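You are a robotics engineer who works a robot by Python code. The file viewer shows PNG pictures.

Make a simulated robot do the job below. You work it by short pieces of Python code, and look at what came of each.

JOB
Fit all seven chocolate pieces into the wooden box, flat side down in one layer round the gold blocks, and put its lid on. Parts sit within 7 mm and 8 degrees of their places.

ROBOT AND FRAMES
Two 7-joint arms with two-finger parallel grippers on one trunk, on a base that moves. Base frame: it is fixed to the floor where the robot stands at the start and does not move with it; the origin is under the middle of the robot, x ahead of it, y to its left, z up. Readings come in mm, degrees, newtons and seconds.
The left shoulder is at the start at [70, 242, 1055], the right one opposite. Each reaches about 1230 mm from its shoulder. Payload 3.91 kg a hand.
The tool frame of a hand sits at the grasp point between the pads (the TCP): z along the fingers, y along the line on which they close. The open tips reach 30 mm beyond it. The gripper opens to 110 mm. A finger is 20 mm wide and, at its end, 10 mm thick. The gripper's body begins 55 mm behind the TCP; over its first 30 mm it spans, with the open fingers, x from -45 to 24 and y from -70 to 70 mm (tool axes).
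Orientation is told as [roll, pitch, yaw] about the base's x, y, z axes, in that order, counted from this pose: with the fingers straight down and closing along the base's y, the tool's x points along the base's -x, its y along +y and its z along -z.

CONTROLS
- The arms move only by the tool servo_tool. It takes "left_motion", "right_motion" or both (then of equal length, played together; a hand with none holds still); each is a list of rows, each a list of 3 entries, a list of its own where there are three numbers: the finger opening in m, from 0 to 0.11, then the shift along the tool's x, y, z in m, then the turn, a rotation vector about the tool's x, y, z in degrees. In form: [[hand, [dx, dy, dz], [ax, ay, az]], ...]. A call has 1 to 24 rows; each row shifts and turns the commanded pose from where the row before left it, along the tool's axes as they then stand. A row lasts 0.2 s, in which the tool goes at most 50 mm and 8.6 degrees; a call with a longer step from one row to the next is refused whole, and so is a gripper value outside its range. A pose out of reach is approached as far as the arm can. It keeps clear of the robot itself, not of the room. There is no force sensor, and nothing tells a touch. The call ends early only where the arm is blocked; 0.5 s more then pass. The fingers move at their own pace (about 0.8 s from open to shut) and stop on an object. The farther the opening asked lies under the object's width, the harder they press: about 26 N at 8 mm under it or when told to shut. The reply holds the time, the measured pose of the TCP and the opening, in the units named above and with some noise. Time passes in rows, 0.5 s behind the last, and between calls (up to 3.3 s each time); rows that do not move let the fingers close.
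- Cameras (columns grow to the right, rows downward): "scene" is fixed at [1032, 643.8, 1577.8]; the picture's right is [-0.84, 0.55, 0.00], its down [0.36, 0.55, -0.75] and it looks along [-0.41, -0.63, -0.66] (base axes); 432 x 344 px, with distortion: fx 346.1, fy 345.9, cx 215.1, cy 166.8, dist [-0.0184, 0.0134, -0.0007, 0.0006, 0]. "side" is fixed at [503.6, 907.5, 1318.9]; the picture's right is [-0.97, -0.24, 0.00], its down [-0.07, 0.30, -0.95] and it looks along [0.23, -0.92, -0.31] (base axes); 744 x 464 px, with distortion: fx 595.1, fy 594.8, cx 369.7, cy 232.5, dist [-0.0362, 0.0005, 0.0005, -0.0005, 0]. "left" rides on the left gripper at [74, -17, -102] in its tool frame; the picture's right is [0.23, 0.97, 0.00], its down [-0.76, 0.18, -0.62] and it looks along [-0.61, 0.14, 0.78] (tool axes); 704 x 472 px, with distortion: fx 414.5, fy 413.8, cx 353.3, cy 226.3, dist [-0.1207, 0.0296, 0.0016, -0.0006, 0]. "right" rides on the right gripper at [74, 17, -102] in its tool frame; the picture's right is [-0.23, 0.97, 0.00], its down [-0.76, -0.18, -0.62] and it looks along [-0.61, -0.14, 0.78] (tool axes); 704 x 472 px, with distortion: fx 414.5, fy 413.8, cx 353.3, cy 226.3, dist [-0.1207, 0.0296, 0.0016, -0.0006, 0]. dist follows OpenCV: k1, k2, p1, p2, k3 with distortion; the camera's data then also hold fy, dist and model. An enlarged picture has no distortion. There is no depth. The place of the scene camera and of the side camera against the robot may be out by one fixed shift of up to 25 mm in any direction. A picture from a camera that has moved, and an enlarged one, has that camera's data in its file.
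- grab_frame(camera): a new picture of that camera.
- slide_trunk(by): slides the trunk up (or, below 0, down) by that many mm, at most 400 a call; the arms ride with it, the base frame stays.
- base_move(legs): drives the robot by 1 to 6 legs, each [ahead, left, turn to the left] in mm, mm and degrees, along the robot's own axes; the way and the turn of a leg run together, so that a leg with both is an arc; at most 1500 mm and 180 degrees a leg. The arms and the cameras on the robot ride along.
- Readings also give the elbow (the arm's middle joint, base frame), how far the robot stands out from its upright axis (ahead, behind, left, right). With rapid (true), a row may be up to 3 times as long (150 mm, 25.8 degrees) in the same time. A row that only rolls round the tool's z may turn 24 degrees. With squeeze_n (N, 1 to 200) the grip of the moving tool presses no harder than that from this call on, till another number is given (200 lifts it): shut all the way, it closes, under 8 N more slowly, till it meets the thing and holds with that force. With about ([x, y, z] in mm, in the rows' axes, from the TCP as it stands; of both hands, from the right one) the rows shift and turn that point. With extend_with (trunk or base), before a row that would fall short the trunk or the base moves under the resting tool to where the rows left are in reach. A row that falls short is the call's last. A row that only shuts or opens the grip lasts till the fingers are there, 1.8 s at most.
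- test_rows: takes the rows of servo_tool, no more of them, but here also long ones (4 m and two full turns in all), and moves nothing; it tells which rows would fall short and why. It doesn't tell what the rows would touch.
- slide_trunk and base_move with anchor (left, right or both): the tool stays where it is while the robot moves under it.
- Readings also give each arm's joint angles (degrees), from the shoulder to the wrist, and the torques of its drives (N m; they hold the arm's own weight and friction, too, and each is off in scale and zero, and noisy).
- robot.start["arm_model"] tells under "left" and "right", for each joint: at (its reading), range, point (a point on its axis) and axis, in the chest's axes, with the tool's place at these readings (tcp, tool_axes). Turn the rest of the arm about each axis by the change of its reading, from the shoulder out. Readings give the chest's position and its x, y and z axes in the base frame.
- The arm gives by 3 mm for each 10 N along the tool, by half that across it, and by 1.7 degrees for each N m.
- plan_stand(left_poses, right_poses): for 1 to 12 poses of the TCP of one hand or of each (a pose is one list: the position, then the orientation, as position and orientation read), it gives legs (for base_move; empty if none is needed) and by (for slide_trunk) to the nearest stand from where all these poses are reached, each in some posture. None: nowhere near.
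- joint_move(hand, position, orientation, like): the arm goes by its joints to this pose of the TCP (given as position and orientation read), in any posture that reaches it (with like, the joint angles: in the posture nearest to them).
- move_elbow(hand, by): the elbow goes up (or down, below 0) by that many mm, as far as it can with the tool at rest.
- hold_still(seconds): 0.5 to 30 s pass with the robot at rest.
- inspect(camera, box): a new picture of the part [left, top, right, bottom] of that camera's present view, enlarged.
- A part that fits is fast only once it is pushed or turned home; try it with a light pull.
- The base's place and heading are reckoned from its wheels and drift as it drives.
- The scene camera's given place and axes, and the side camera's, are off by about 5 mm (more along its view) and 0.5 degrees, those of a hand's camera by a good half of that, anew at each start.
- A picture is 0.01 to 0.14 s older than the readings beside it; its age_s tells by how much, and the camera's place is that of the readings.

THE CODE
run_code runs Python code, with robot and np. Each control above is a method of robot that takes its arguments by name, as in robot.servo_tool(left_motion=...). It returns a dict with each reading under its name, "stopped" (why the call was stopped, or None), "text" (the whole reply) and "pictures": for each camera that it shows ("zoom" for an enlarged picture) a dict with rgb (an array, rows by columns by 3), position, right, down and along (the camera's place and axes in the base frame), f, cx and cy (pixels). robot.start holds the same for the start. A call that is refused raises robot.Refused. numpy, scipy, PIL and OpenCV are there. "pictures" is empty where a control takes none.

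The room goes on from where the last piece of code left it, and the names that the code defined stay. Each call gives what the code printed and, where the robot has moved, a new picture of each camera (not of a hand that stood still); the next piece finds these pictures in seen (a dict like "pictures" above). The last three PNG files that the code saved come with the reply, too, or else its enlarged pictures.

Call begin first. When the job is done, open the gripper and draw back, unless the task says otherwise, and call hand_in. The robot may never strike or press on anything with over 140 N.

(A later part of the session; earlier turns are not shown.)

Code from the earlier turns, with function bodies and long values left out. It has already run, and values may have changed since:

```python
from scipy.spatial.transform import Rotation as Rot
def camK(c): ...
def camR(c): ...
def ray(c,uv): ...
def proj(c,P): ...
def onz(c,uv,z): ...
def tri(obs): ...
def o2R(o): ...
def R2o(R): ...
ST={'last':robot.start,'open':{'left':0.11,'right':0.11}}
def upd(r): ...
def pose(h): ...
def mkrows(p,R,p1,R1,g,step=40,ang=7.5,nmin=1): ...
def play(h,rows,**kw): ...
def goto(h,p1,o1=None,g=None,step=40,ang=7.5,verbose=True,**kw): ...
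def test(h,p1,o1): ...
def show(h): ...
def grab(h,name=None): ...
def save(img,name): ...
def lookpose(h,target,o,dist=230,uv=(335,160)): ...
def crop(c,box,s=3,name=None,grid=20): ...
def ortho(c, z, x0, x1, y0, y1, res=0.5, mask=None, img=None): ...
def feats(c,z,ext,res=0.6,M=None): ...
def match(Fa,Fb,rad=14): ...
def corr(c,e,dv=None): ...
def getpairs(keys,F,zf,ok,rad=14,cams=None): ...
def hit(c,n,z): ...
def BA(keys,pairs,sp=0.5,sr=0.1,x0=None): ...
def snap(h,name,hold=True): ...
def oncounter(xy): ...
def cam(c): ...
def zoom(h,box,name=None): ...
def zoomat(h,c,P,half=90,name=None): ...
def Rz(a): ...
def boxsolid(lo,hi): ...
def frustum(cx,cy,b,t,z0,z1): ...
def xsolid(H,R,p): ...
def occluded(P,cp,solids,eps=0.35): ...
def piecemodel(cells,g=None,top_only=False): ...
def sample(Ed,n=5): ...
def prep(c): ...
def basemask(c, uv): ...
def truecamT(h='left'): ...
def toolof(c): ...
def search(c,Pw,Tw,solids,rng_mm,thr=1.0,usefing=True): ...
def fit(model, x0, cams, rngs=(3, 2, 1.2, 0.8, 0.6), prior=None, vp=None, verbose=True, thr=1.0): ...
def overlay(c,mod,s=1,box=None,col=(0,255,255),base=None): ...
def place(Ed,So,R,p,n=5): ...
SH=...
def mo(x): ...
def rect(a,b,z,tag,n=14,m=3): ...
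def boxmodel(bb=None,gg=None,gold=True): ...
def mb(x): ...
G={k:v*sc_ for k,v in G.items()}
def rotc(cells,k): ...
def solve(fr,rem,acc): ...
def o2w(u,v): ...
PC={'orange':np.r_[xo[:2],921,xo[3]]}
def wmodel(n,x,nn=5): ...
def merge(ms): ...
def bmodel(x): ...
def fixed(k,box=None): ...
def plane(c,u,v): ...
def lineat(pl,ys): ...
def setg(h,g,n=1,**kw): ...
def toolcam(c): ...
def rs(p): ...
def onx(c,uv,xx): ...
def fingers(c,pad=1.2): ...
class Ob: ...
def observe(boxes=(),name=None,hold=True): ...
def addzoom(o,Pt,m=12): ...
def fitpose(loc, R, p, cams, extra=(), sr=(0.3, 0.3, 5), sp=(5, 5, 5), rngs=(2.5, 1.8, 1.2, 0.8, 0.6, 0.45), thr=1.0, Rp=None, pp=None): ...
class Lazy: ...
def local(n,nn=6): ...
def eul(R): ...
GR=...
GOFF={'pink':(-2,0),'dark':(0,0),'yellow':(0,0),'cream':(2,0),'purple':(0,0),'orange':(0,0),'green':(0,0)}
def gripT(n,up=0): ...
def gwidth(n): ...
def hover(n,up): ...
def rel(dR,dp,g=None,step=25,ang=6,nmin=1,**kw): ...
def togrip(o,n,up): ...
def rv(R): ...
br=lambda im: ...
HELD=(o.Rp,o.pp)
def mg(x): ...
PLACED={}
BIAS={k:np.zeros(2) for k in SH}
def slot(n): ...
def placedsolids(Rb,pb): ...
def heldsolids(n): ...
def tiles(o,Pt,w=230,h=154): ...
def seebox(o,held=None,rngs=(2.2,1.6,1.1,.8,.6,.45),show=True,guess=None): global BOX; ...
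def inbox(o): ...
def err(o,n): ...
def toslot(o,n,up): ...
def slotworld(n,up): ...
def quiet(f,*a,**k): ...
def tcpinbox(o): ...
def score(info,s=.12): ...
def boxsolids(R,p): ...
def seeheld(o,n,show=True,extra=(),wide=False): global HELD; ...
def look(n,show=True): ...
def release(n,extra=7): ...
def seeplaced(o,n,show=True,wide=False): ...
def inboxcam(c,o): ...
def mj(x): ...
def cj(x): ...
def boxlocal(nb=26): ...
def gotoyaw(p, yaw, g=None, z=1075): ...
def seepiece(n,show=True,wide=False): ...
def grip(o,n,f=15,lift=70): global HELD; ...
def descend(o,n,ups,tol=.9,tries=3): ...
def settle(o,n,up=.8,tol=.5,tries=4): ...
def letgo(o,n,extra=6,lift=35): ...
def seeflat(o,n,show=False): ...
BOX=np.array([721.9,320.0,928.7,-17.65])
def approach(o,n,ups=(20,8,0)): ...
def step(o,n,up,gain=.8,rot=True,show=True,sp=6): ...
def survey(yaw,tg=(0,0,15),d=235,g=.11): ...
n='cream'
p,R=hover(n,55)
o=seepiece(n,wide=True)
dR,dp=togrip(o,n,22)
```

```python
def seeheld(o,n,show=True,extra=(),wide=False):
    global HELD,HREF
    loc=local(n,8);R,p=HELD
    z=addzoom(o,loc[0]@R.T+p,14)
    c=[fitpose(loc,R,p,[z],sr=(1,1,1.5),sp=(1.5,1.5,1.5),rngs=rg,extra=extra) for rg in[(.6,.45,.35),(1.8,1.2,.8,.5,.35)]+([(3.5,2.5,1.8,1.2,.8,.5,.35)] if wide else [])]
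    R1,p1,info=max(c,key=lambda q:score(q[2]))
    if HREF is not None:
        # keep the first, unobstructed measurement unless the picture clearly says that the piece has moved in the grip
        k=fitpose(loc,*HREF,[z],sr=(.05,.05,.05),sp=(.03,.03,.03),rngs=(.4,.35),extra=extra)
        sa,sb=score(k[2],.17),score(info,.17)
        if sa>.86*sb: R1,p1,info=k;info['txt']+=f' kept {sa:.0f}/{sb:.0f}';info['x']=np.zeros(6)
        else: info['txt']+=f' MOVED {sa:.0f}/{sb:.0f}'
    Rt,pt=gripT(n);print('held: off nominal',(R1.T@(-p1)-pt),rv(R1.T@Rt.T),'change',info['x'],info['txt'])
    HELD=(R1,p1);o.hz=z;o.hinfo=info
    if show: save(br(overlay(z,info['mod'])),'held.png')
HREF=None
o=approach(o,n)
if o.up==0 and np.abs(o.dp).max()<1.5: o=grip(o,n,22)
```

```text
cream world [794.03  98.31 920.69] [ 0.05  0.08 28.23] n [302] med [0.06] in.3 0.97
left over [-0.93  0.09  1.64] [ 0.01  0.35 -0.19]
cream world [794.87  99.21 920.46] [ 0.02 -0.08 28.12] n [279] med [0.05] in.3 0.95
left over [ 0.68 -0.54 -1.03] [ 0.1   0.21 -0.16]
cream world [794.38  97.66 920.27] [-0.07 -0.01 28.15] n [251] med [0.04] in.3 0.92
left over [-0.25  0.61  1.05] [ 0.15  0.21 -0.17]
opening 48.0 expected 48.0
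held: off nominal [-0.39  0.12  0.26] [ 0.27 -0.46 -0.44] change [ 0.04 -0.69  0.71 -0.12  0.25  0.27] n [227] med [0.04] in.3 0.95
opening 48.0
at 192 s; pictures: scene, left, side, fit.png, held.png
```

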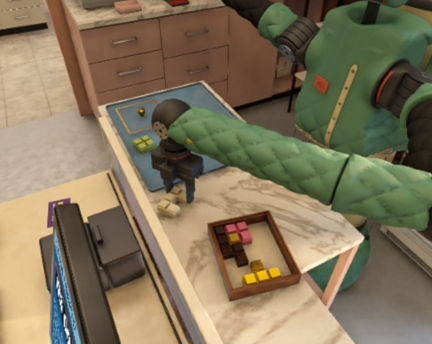

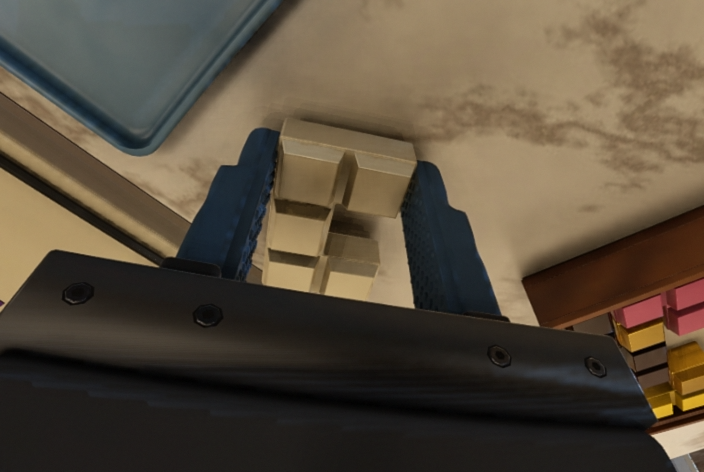

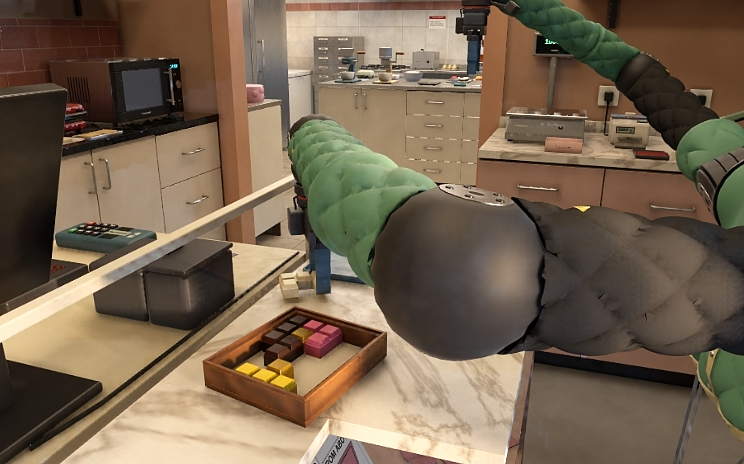

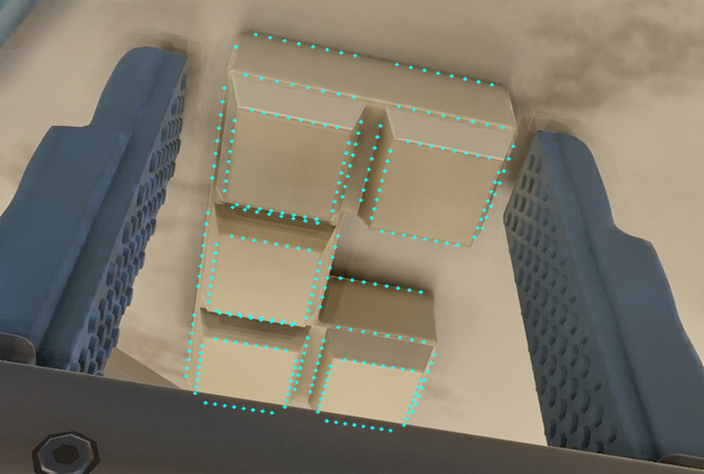

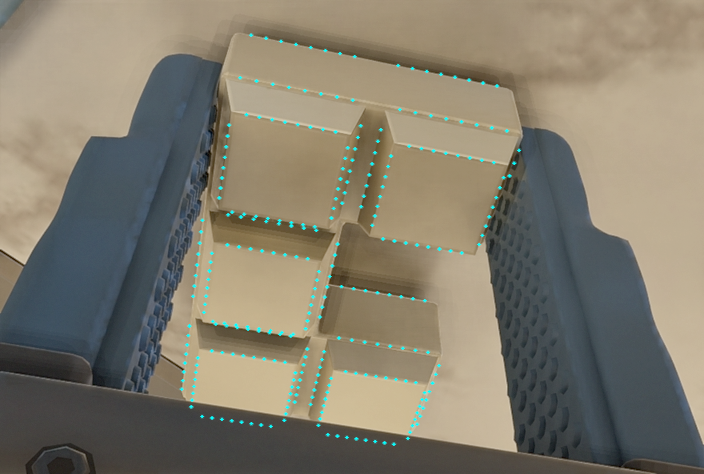

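```python
BOX=np.array([721.6,320.4,928.8,-17.63])
BIAS['cream']=np.array([-.2,.2])
p,R=slotworld(n,48);print(p,R2o(R))
gotoyaw(p,R2o(R)[2],z=1045)
o=look(n);o=step(o,n,33);HREF=HELD
o=descend(o,n,[28.5,25])
```

```text
[ 675.03  335.22 1012.06] [  0.27  -0.46 -18.07]
left t 195.6 p [673.2, 336.4, 1010.8] o [-0.3, -0.1, -18.1] g 48.0 q [106.5, 63.0, -92.5, 115.1, 101.9, -97.4, 34.5] elb [336.7, 708.1, 1131.5]
   held change [ 0.13 -0.05 -0.25 -0.1   0.11  0.02] n [228] med [0.07] in.3 0.96 | box [721.76 320.26 928.44] -17.62 n.3 0.92 g 48.0
in box: mean off [-1.31 -0.17 46.8 ] rot [-0.72  0.59 -0.08] worst xy 1.33 z 46.4 47.2 tip z 51.5
-> up 33 move(box axes) [  1.05   0.13 -13.8 ] [-0.61 -0.49  0.  ]
   held change [-0.07  0.03  0.1   0.02  0.01 -0.07] n [223] med [0.06] in.3 0.95 | box [721.29 320.16 928.86] -17.48 n.3 0.86 g 48.0
in box: mean off [ 0.68 -0.26 32.88] rot [-0.23  0.19 -0.16] worst xy 0.73 z 32.7 33.0 tip z 37.3
-> up 28.5 move(box axes) [-0.55  0.21 -4.38] [0. 0. 0.]
   held change [0. 0. 0. 0. 0. 0.] n [222] med [0.07] in.3 0.95 kept 175/174 | box [721.88 319.96 928.53] -17.51 n.3 0.84 g 48.0
in box: mean off [-0.84  0.92 27.86] rot [-0.23  0.2  -0.15] worst xy 0.99 z 27.7 28.0 tip z 32.3
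-> up 25 move(box axes) [ 0.67 -0.74 -2.86] [0. 0. 0.]
   held change [0. 0. 0. 0. 0. 0.] n [224] med [0.06] in.3 0.96 kept 178/180 | box [721.31 320.29 928.79] -17.45 n.3 0.82 g 48.0
in box: mean off [ 1.12  0.17 25.81] rot [-0.24  0.22 -0.17] worst xy 1.17 z 25.7 25.9 tip z 30.3
at 200 s; pictures: scene, left, side, box.png, held.png
```

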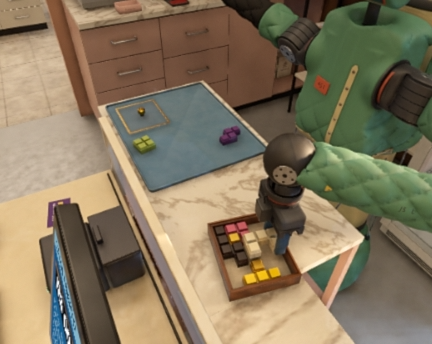

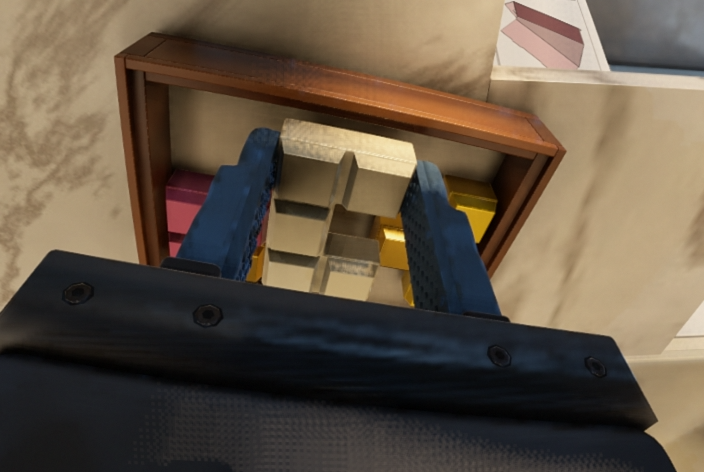

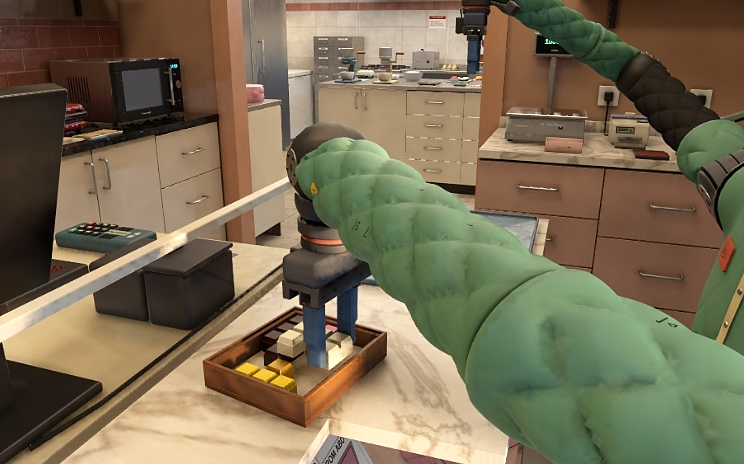

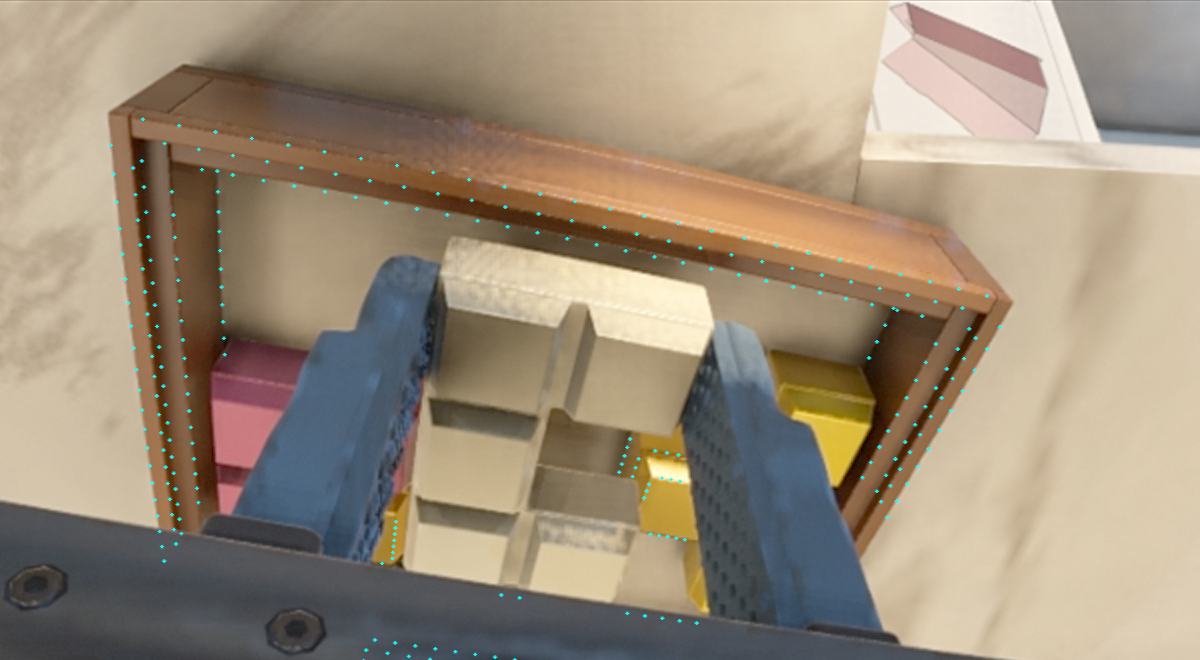

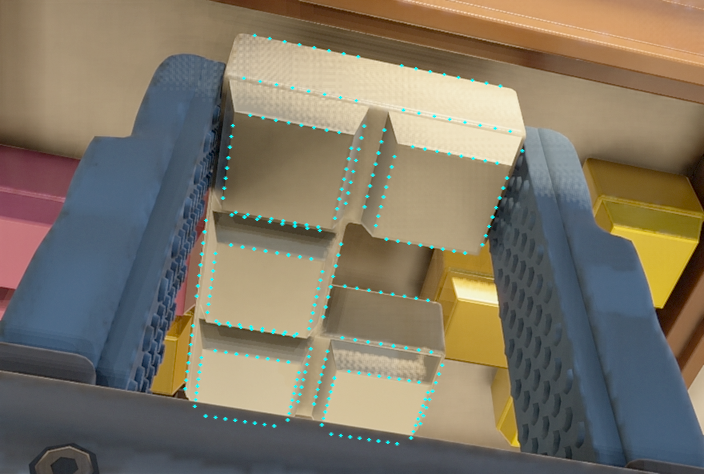

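```python
def descend(o,n,ups,tol=.9,tries=4,gain=.55):
    for up in ups:
        k=0
        while np.abs(o.d[:,:2]).max()>tol and o.d[:,2].min()<27:
            if k>=tries: print('NOT CENTRED');o.bad=True;return o
            o=step(o,n,o.d[:,2].mean(),gain=.85);k+=1
        o=step(o,n,up,gain=gain)
        if ST['last'].get('stopped') or np.abs(o.hinfo['x']).max()>1.0 or o.d[:,2].mean()-up>2.2: print('CHECK');o.bad=True;return o
    o.bad=False;return o
o=step(o,n,21,gain=.55)
o=descend(o,n,[16.8,12.5,7])
```

```text
-> up 21 move(box axes) [-0.62 -0.09 -4.81] [0. 0. 0.]
   held change [0. 0. 0. 0. 0. 0.] n [224] med [0.07] in.3 0.98 kept 183/186 | box [721.82 320.33 928.09] -17.5 n.3 0.85 g 48.0
in box: mean off [ 0.35 -0.3  20.29] rot [-0.21  0.12 -0.15] worst xy 0.39 z 20.2 20.4 tip z 24.7
-> up 16.8 move(box axes) [-0.19  0.16 -3.49] [0. 0. 0.]
   held change [0. 0. 0. 0. 0. 0.] n [208] med [0.07] in.3 0.96 kept 166/167 | box [721.47 320.16 928.92] -17.49 n.3 0.81 g 48.0
in box: mean off [-0.69 -0.34 17.22] rot [-0.23  0.23 -0.16] worst xy 0.72 z 17.1 17.4 tip z 21.7
-> up 12.5 move(box axes) [ 0.38  0.18 -4.72] [0. 0. 0.]
   held change [0. 0. 0. 0. 0. 0.] n [208] med [0.09] in.3 0.95 kept 163/164 | box [721.02 319.94 928.42] -17.35 n.3 0.84 g 48.0
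in box: mean off [ 0.07 -0.2  12.62] rot [-0.2   0.25 -0.29] worst xy 0.32 z 12.5 12.8 tip z 17.1
-> up 7 move(box axes) [-0.04  0.11 -5.62] [0. 0. 0.]
   held change [0. 0. 0. 0. 0. 0.] n [206] med [0.1] in.3 0.92 kept 155/156 | box [722.5  320.11 927.98] -17.38 n.3 0.81 g 48.0
in box: mean off [0.18 0.62 6.9 ] rot [-0.17  0.15 -0.27] worst xy 0.73 z 6.8 7.0 tip z 11.3
at 204 s; pictures: scene, left, side, box.png, held.png
```

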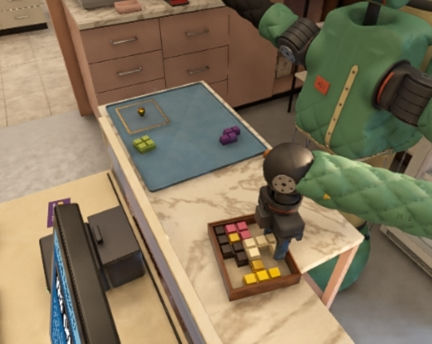

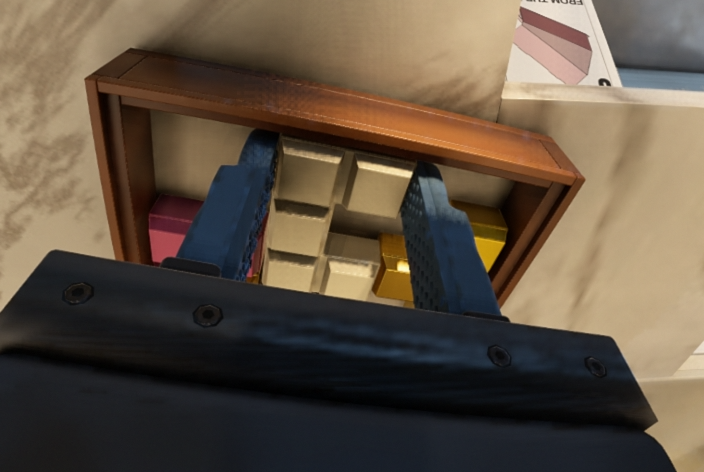

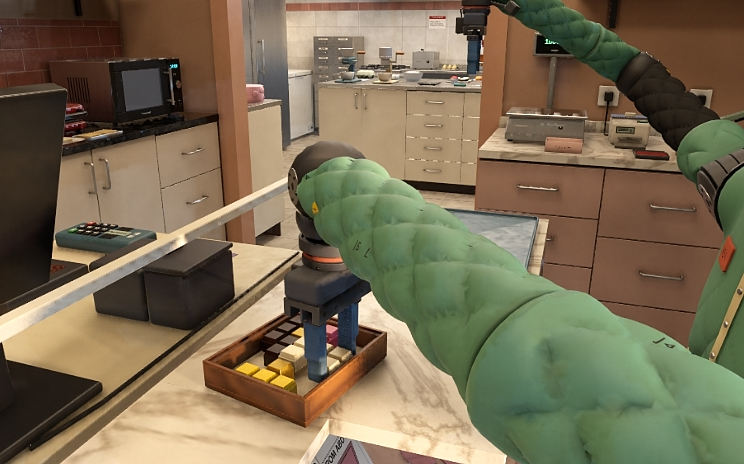

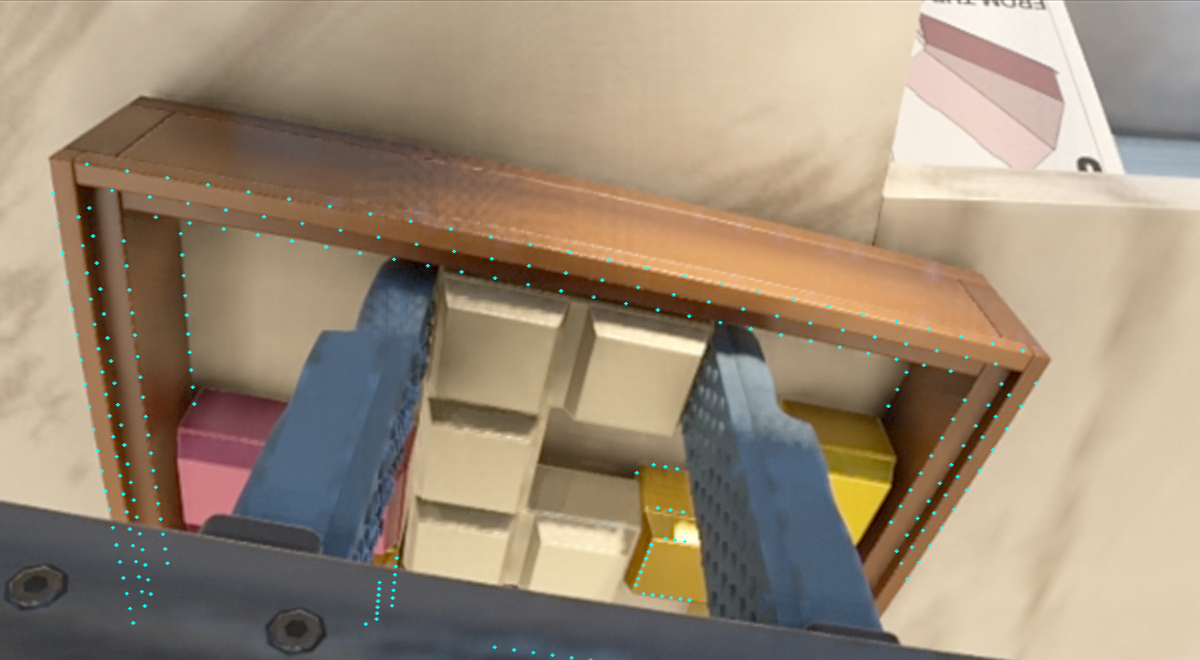

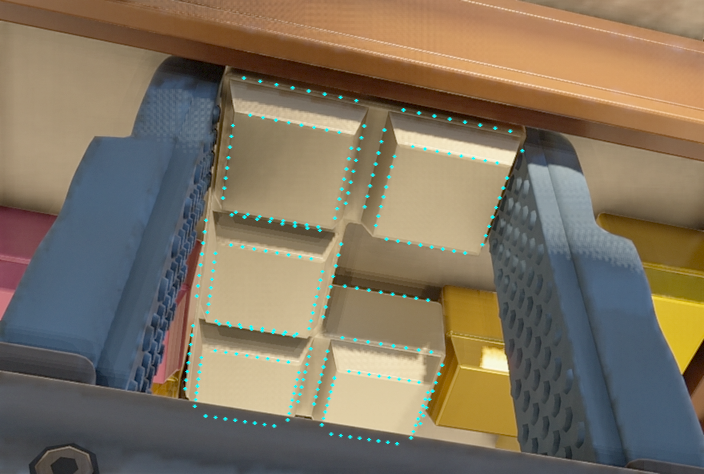

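```python
BIAS[n]=np.array([0,0.]);o.d=err(o,n)
o=step(o,n,.8,gain=.55);o=settle(o,n,.6,tol=.45)
if np.abs(o.d[:,:2]).max()<.9:
    o=letgo(o,n,6);seeflat(o,n);HREF=None
    o=survey(-60,(0,10,15));o=survey(-20,(5,10,15))
```

```text
in box: mean off [-0.02  0.82  6.9 ] rot [-0.17  0.15 -0.27] worst xy 0.93 z 6.8 7.0 tip z 11.3
-> up 0.8 move(box axes) [ 0.01 -0.45 -6.1 ] [0. 0. 0.]
   held change [0. 0. 0. 0. 0. 0.] n [188] med [0.09] in.3 0.91 kept 142/147 | box [721.18 319.56 928.03] -17.39 n.3 0.80 g 48.0
in box: mean off [0.56 0.29 1.1 ] rot [-0.13  0.11 -0.23] worst xy 0.62 z 1.0 1.2 tip z 5.5
-> up 0.6 move(box axes) [-0.56 -0.29 -0.5 ] [0. 0. 0.]
   held change [0. 0. 0. 0. 0. 0.] n [189] med [0.1] in.3 0.94 kept 145/149 | box [721.8  320.21 929.28] -17.56 n.3 0.88 g 48.0
in box: mean off [0.23 0.19 0.46] rot [-0.16  0.1  -0.09] worst xy 0.26 z 0.4 0.5 tip z 4.9
box world [722.14 319.92 928.52] [  0.11  -0.05 -17.59] n [81, 51, 59, 66] med [0.09, 0.08, 0.05, 0.11] in.3 0.87
cream placed: off nominal [0.31 0.04 0.54] rot [ 0.   -0.19 -0.05] z 0.5 0.6 n [261] med [0.06] in.3 0.92
cream flat: off nominal [0.52 0.07] yaw -0.04 n [67, 122, 52, 46, 273] med [0.06, 0.08, 0.08, 0.09, 0.09] in.3 0.93
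left t 211.1 p [708.2, 354.2, 1053.5] o [-0.2, 0.2, -60.1] g 109.7 q [106.4, 61.0, -89.1, 108.6, 102.3, -101.8, -11.2] elb [353.8, 698.4, 1135.9]
box world [722.27 320.49 929.47] [  0.14  -0.13 -17.58] n [75, 123, 159, 125] med [0.11, 0.06, 0.13, 0.06] in.3 0.91
pink flat: off nominal [-0.28  0.38] yaw -0.21 n [0, 170, 0, 0] med [None, 0.12, None, None] in.3 0.81
dark flat: off nominal [-0.42 -0.9 ] yaw -0.47 n [0, 96, 0, 193] med [None, 0.07, None, 0.12] in.3 0.82
yellow flat: off nominal [0.17 0.71] yaw 0.34 n [0, 0, 186, 20] med [None, None, 0.06, 0.04] in.3 0.94
cream flat: off nominal [0.23 0.02] yaw -0.01 n [200, 68, 70, 60] med [0.07, 0.11, 0.1, 0.08] in.3 0.90
left t 213.2 p [702.4, 335.3, 1050.8] o [0.0, 0.0, -19.9] g 109.7 q [108.2, 60.2, -91.3, 109.9, 103.3, -100.1, 30.9] elb [356.0, 690.2, 1148.1]
box world [722.19 320.08 928.86] [  0.17  -0.05 -17.6 ] n [58, 125, 103, 160] med [0.1, 0.05, 0.11, 0.06] in.3 0.85
pink flat: off nominal [-0.36  0.49] yaw -0.01 n [99, 57, 0, 0] med [0.06, 0.04, None, None] in.3 0.88
dark flat: off nominal [-0.44 -1.15] yaw -0.34 n [0, 258, 0, 30] med [None, 0.09, None, 0.06] in.3 0.83
yellow flat: off nominal [0.01 0.8 ] yaw 0.26 n [0, 0, 73, 116] med [None, None, 0.12, 0.06] in.3 0.86
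cream flat: off nominal [0.02 0.11] yaw -0.06 n [182, 35, 112, 19] med [0.07, 0.09, 0.09, 0.09] in.3 0.95
at 214 s; pictures: scene, left, side, held.png, box.png
```

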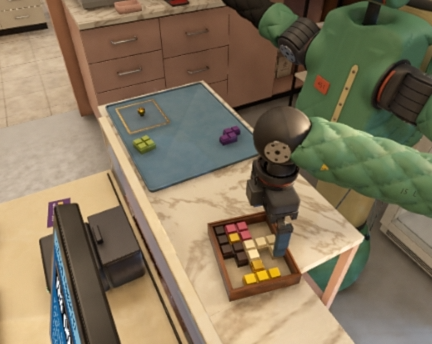

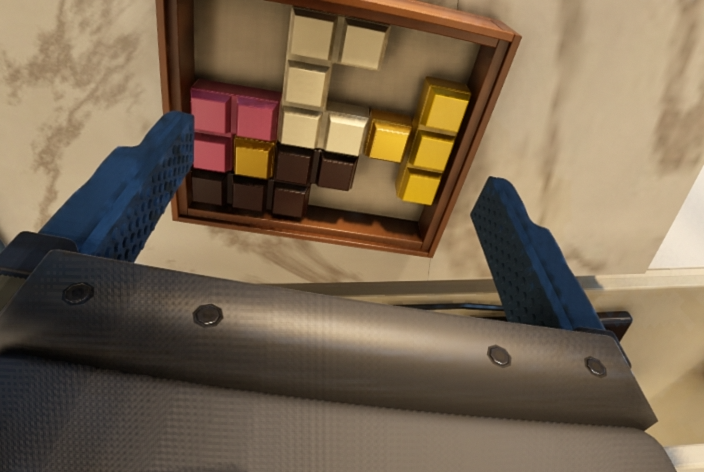

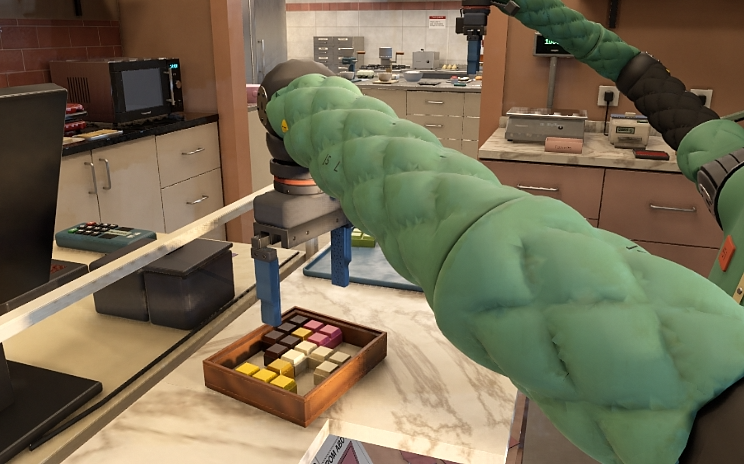

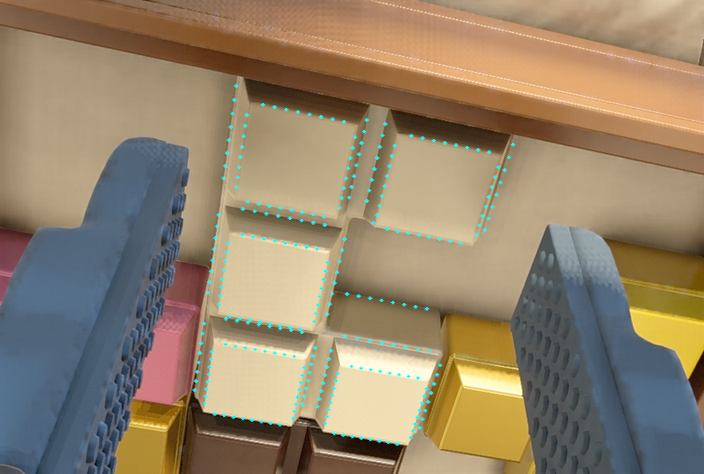

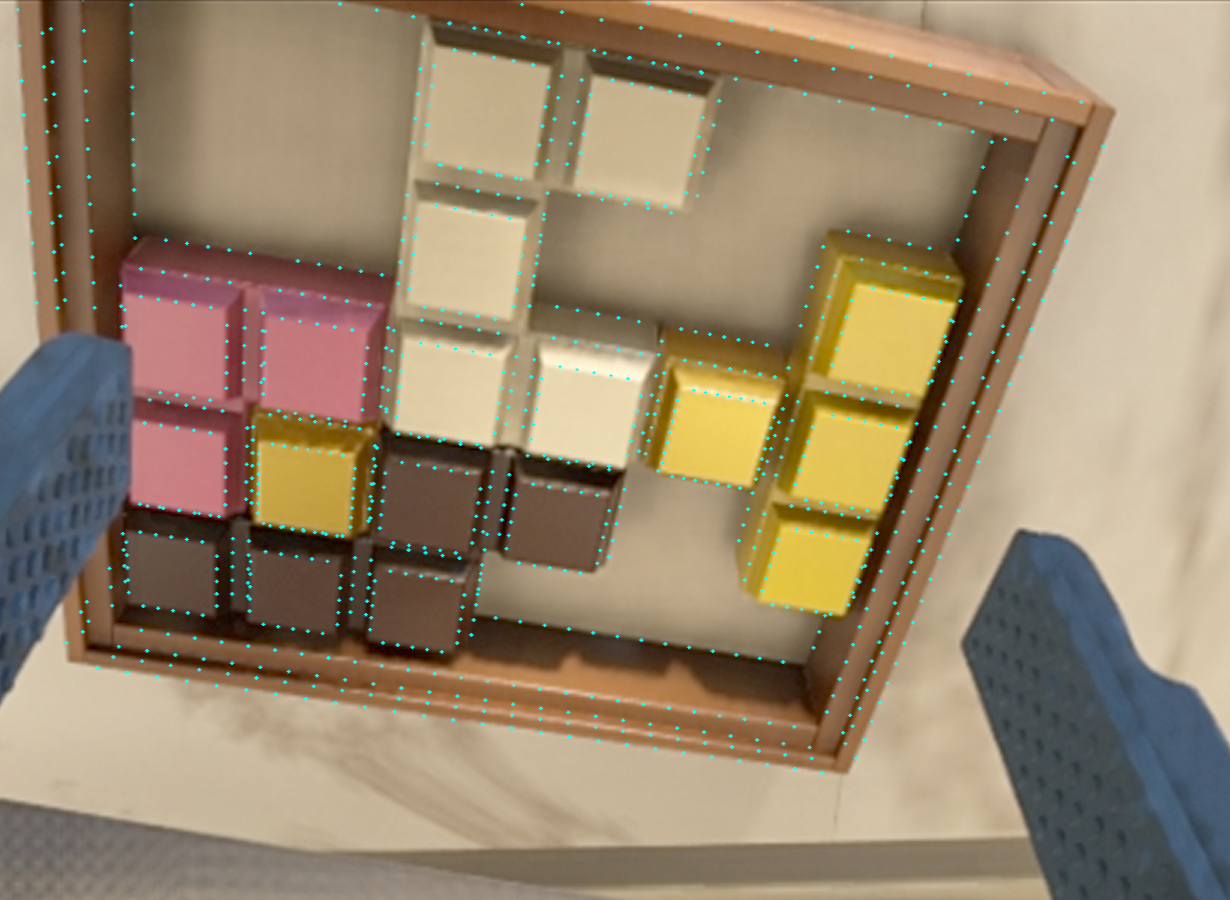

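```python
GR['purple']=((-.5,0),-90,2,10.5);GOFF['purple']=(0,-.3)
n='purple';PC[n]=np.array([525.5,-54.5,924.8,-2.]);p,R=hover(n,55);print(p)
gotoyaw(p,PC[n][3]+GR[n][1],g=(gwidth(n)+10)/1000,z=1050)
o=seepiece(n,wide=True);dR,dp=togrip(o,n,22);print(dp,rv(dR))
```

```text
[ 512.86  -53.56 1021.3 ]
left t 217.8 p [513.7, -52.1, 1020.7] o [0.1, 0.0, -92.1] g 58.1 q [104.5, 26.3, -84.4, 125.2, 107.1, -92.2, 7.7] elb [552.7, 447.0, 1183.7]
purple world [522.95 -54.88 924.75] [ 0.2   0.01 -5.93] n [282] med [0.08] in.3 0.90
[-1.2  -3.2  32.19] [0.09 0.15 3.79]
at 218 s; pictures: scene, left, side, fit.png
```

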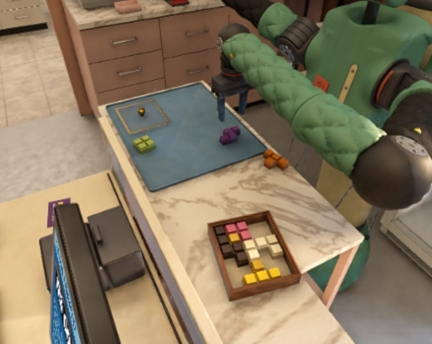

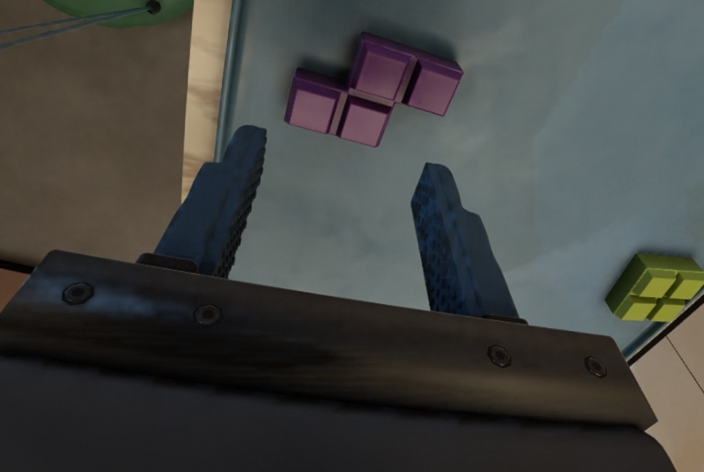

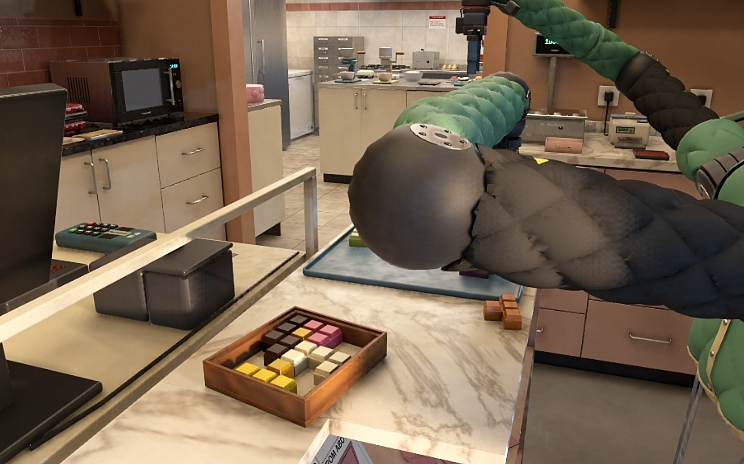

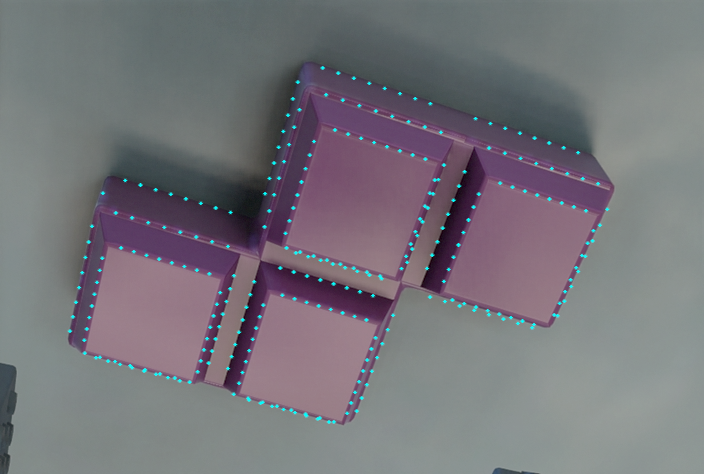

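```python
o=seepiece(n)
o=approach(o,n)
def trim(o,n,tol=(.9,1.2,.45),tries=4):
    for k in range(tries):
        dR,dp=togrip(o,n,0)
        if np.all(np.abs(dp)<tol): break
        rel(np.eye(3),dp*.85);o=seepiece(n);print('trim',togrip(o,n,0)[1])
    o.dp=togrip(o,n,0)[1];o.up=0;return o
if o.up==0:
    o=trim(o,n)
    if np.abs(o.dp).max()<1.3: o=grip(o,n,22)
```

```text
purple world [522.98 -54.88 924.83] [ 0.19 -0.   -5.93] n [285] med [0.09] in.3 0.89
purple world [522.12 -53.27 924.49] [ 0.07 -0.09 -5.8 ] n [265] med [0.07] in.3 0.97
left over [1.37 0.83 0.5 ] [ 0.04 -0.06 -0.16]
purple world [523.36 -54.17 925.21] [ 0.09 -0.15 -5.82] n [264] med [0.04] in.3 0.96
left over [-0.29 -0.62  0.19] [-0.09 -0.06 -0.15]
purple world [522.74 -54.51 925.12] [ 0.06 -0.17 -5.79] n [264] med [0.06] in.3 0.96
left over [-0.91 -0.45  0.31] [-0.07 -0.04 -0.15]
purple world [522.93 -54.42 924.76] [ 0.04 -0.16 -5.77] n [264] med [0.07] in.3 0.97
trim [ 0.8   0.41 -0.29]
opening 48.1 expected 48.0
held: off nominal [ 0.35 -0.92 -0.28] [-0.06  0.21 -0.09] change [-0.65  0.25  0.02  0.18 -0.15 -0.06] n [256] med [0.06] in.3 0.98
opening 48.1
at 228 s; pictures: scene, left, side, fit.png, held.png
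```

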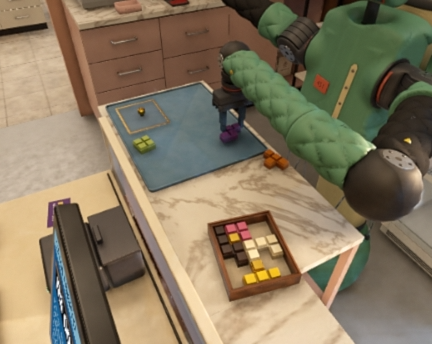

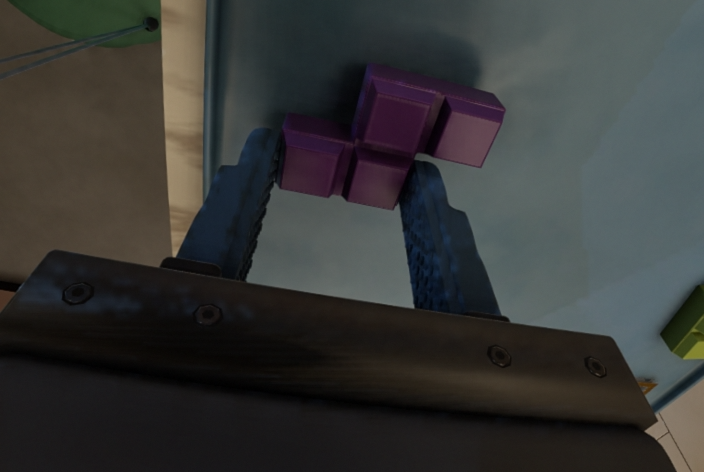

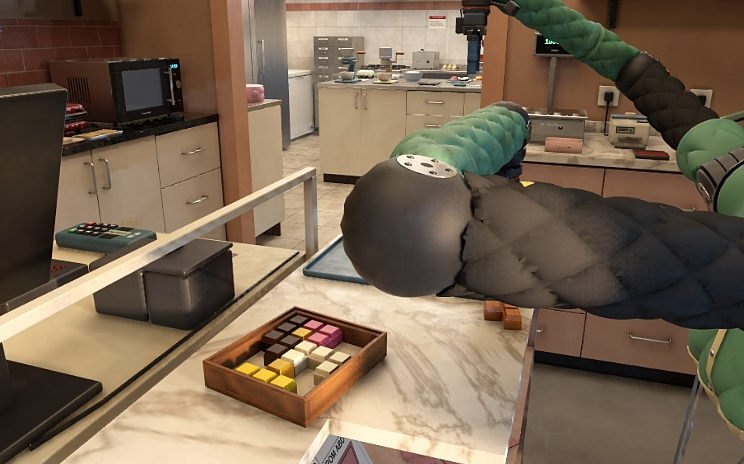

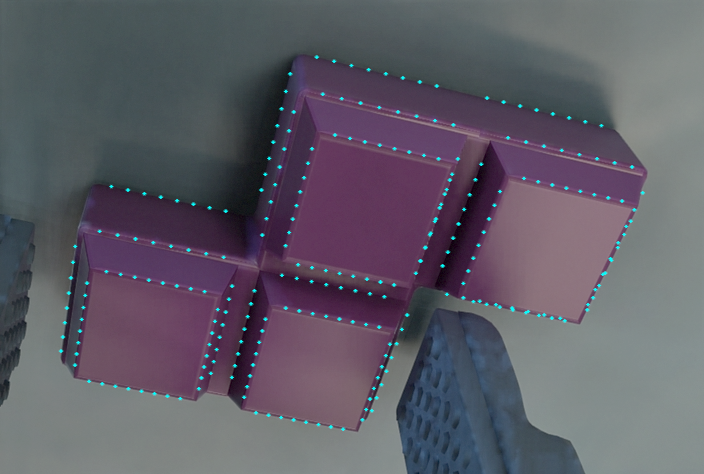

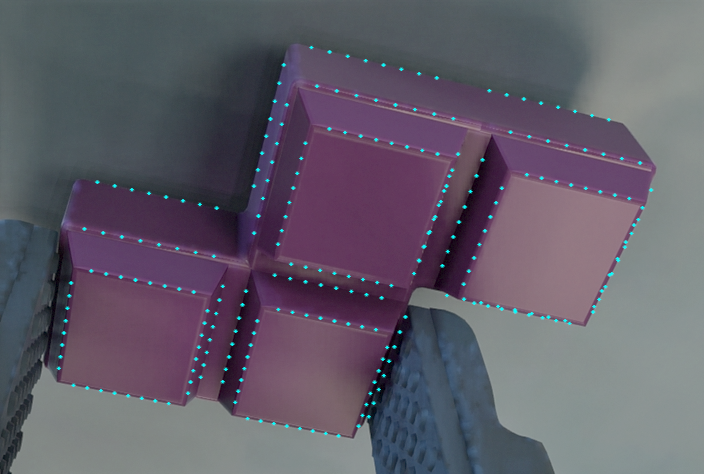

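```python
BIAS['purple']=np.array([0,.05])
p,R=slotworld(n,48);print(p,R2o(R))
gotoyaw(p,R2o(R)[2],z=1045)
o=look(n);o=step(o,n,33);HREF=HELD
o=descend(o,n,[28.5,25])
```

```text
[ 705.95  351.44 1018.02] [ -0.21  -0.06 -17.72]
left t 232.1 p [702.6, 350.6, 1017.5] o [-0.3, 0.1, -17.6] g 48.1 q [104.8, 62.0, -91.1, 110.7, 100.7, -98.5, 31.9] elb [347.0, 703.0, 1132.6]
   held change [-0.08  0.11  0.09  0.07  0.03  0.03] n [251] med [0.05] in.3 0.98 | box [721.52 319.84 928.87] -17.57 n.3 0.87 g 48.1
in box: mean off [-2.65 -1.26 47.23] rot [-0.13  0.32  0.1 ] worst xy 2.7 z 47.2 47.3 tip z 57.3
-> up 33 move(box axes) [  2.12   1.   -14.23] [ 0.   -0.27  0.  ]
   held change [ 0.06  0.07  0.15 -0.03 -0.34  0.09] n [253] med [0.05] in.3 0.97 | box [722.22 321.02 928.6 ] -17.64 n.3 0.88 g 48.1
in box: mean off [-0.55  0.48 33.24] rot [ 0.61 -0.32  0.19] worst xy 0.63 z 33.0 33.4 tip z 43.2
-> up 28.5 move(box axes) [ 0.3  -0.26 -4.74] [0.52 0.   0.  ]
   held change [0. 0. 0. 0. 0. 0.] n [251] med [0.06] in.3 0.97 kept 211/212 | box [722.31 320.8  928.86] -17.61 n.3 0.86 g 48.1
in box: mean off [-0.06 -0.16 29.61] rot [ 0.1  -0.13  0.22] worst xy 0.21 z 29.6 29.6 tip z 39.7
-> up 25 move(box axes) [ 0.03  0.09 -4.61] [0. 0. 0.]
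   held change [0. 0. 0. 0. 0. 0.] n [250] med [0.07] in.3 0.94 kept 199/206 | box [722.64 320.76 928.36] -17.59 n.3 0.86 g 48.1
in box: mean off [ 0.43 -1.18 24.35] rot [ 0.04 -0.16  0.22] worst xy 1.22 z 24.3 24.4 tip z 34.4
at 236 s; pictures: scene, left, side, box.png, held.png
```

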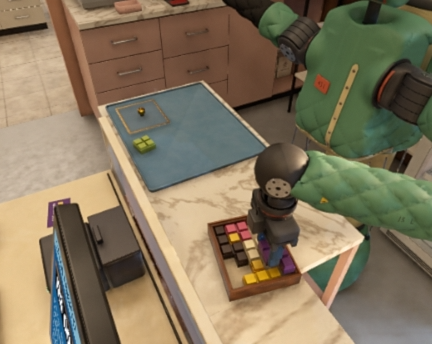

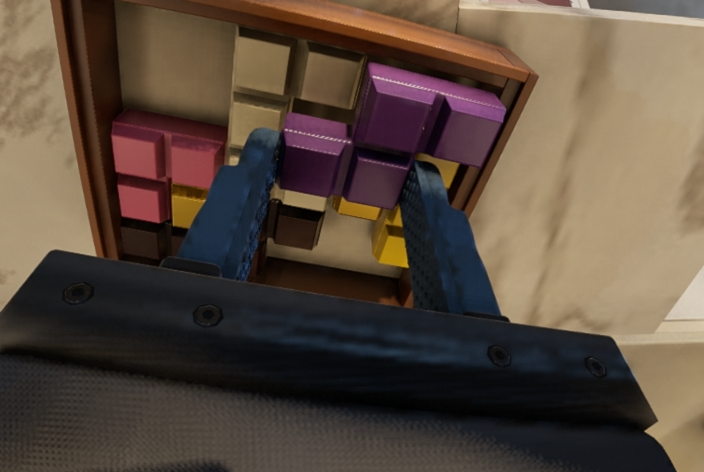

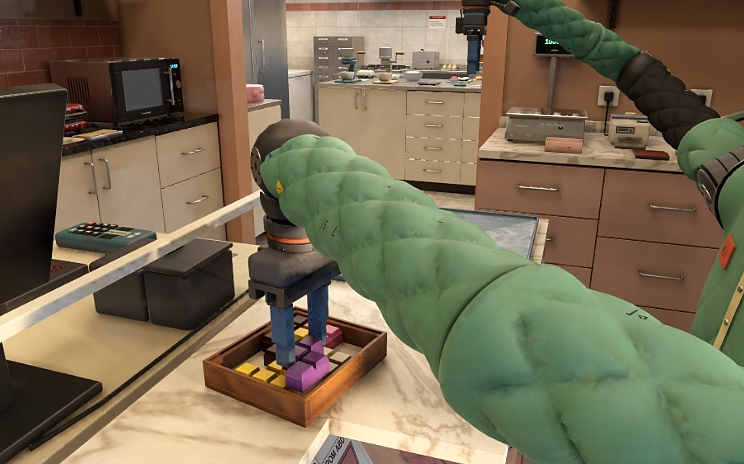

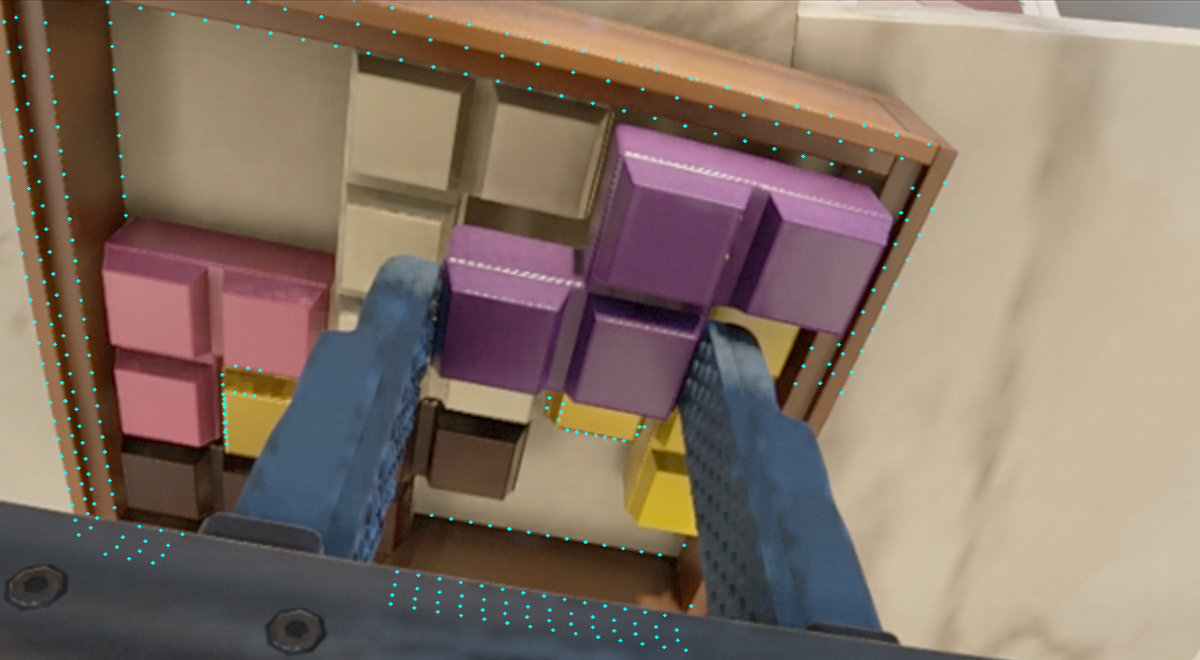

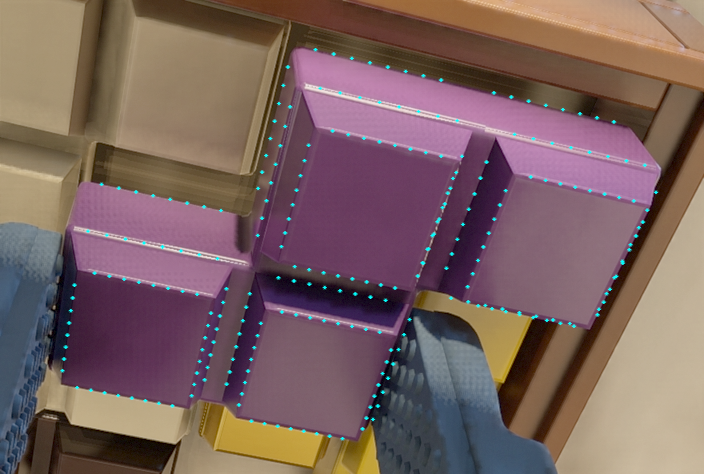

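```python
o=step(o,n,20.5,gain=.55)
o=descend(o,n,[16.8,12.8])
```

```text
-> up 20.5 move(box axes) [-0.23  0.65 -3.85] [0. 0. 0.]
   held change [0. 0. 0. 0. 0. 0.] n [252] med [0.06] in.3 0.98 kept 209/214 | box [721.96 320.38 928.66] -17.67 n.3 0.81 g 48.1
in box: mean off [ 0.44 -0.29 20.  ] rot [ 0.04 -0.15  0.22] worst xy 0.53 z 20.0 20.0 tip z 30.1
-> up 16.8 move(box axes) [-0.24  0.16 -3.2 ] [0. 0. 0.]
   held change [0. 0. 0. 0. 0. 0.] n [253] med [0.08] in.3 0.97 kept 206/207 | box [721.56 321.26 927.92] -17.61 n.3 0.82 g 48.1
in box: mean off [ 0.05  0.74 16.72] rot [-0.01 -0.16  0.21] worst xy 0.78 z 16.7 16.8 tip z 26.8
-> up 12.8 move(box axes) [-0.03 -0.4  -3.92] [0. 0. 0.]
   held change [0. 0. 0. 0. 0. 0.] n [233] med [0.08] in.3 0.97 kept 188/196 | box [721.67 320.6  927.73] -17.6 n.3 0.85 g 48.1
in box: mean off [-0.31  0.61 12.46] rot [-0.07 -0.1   0.2 ] worst xy 0.65 z 12.4 12.5 tip z 22.5
at 239 s; pictures: scene, left, side, box.png, held.png
```

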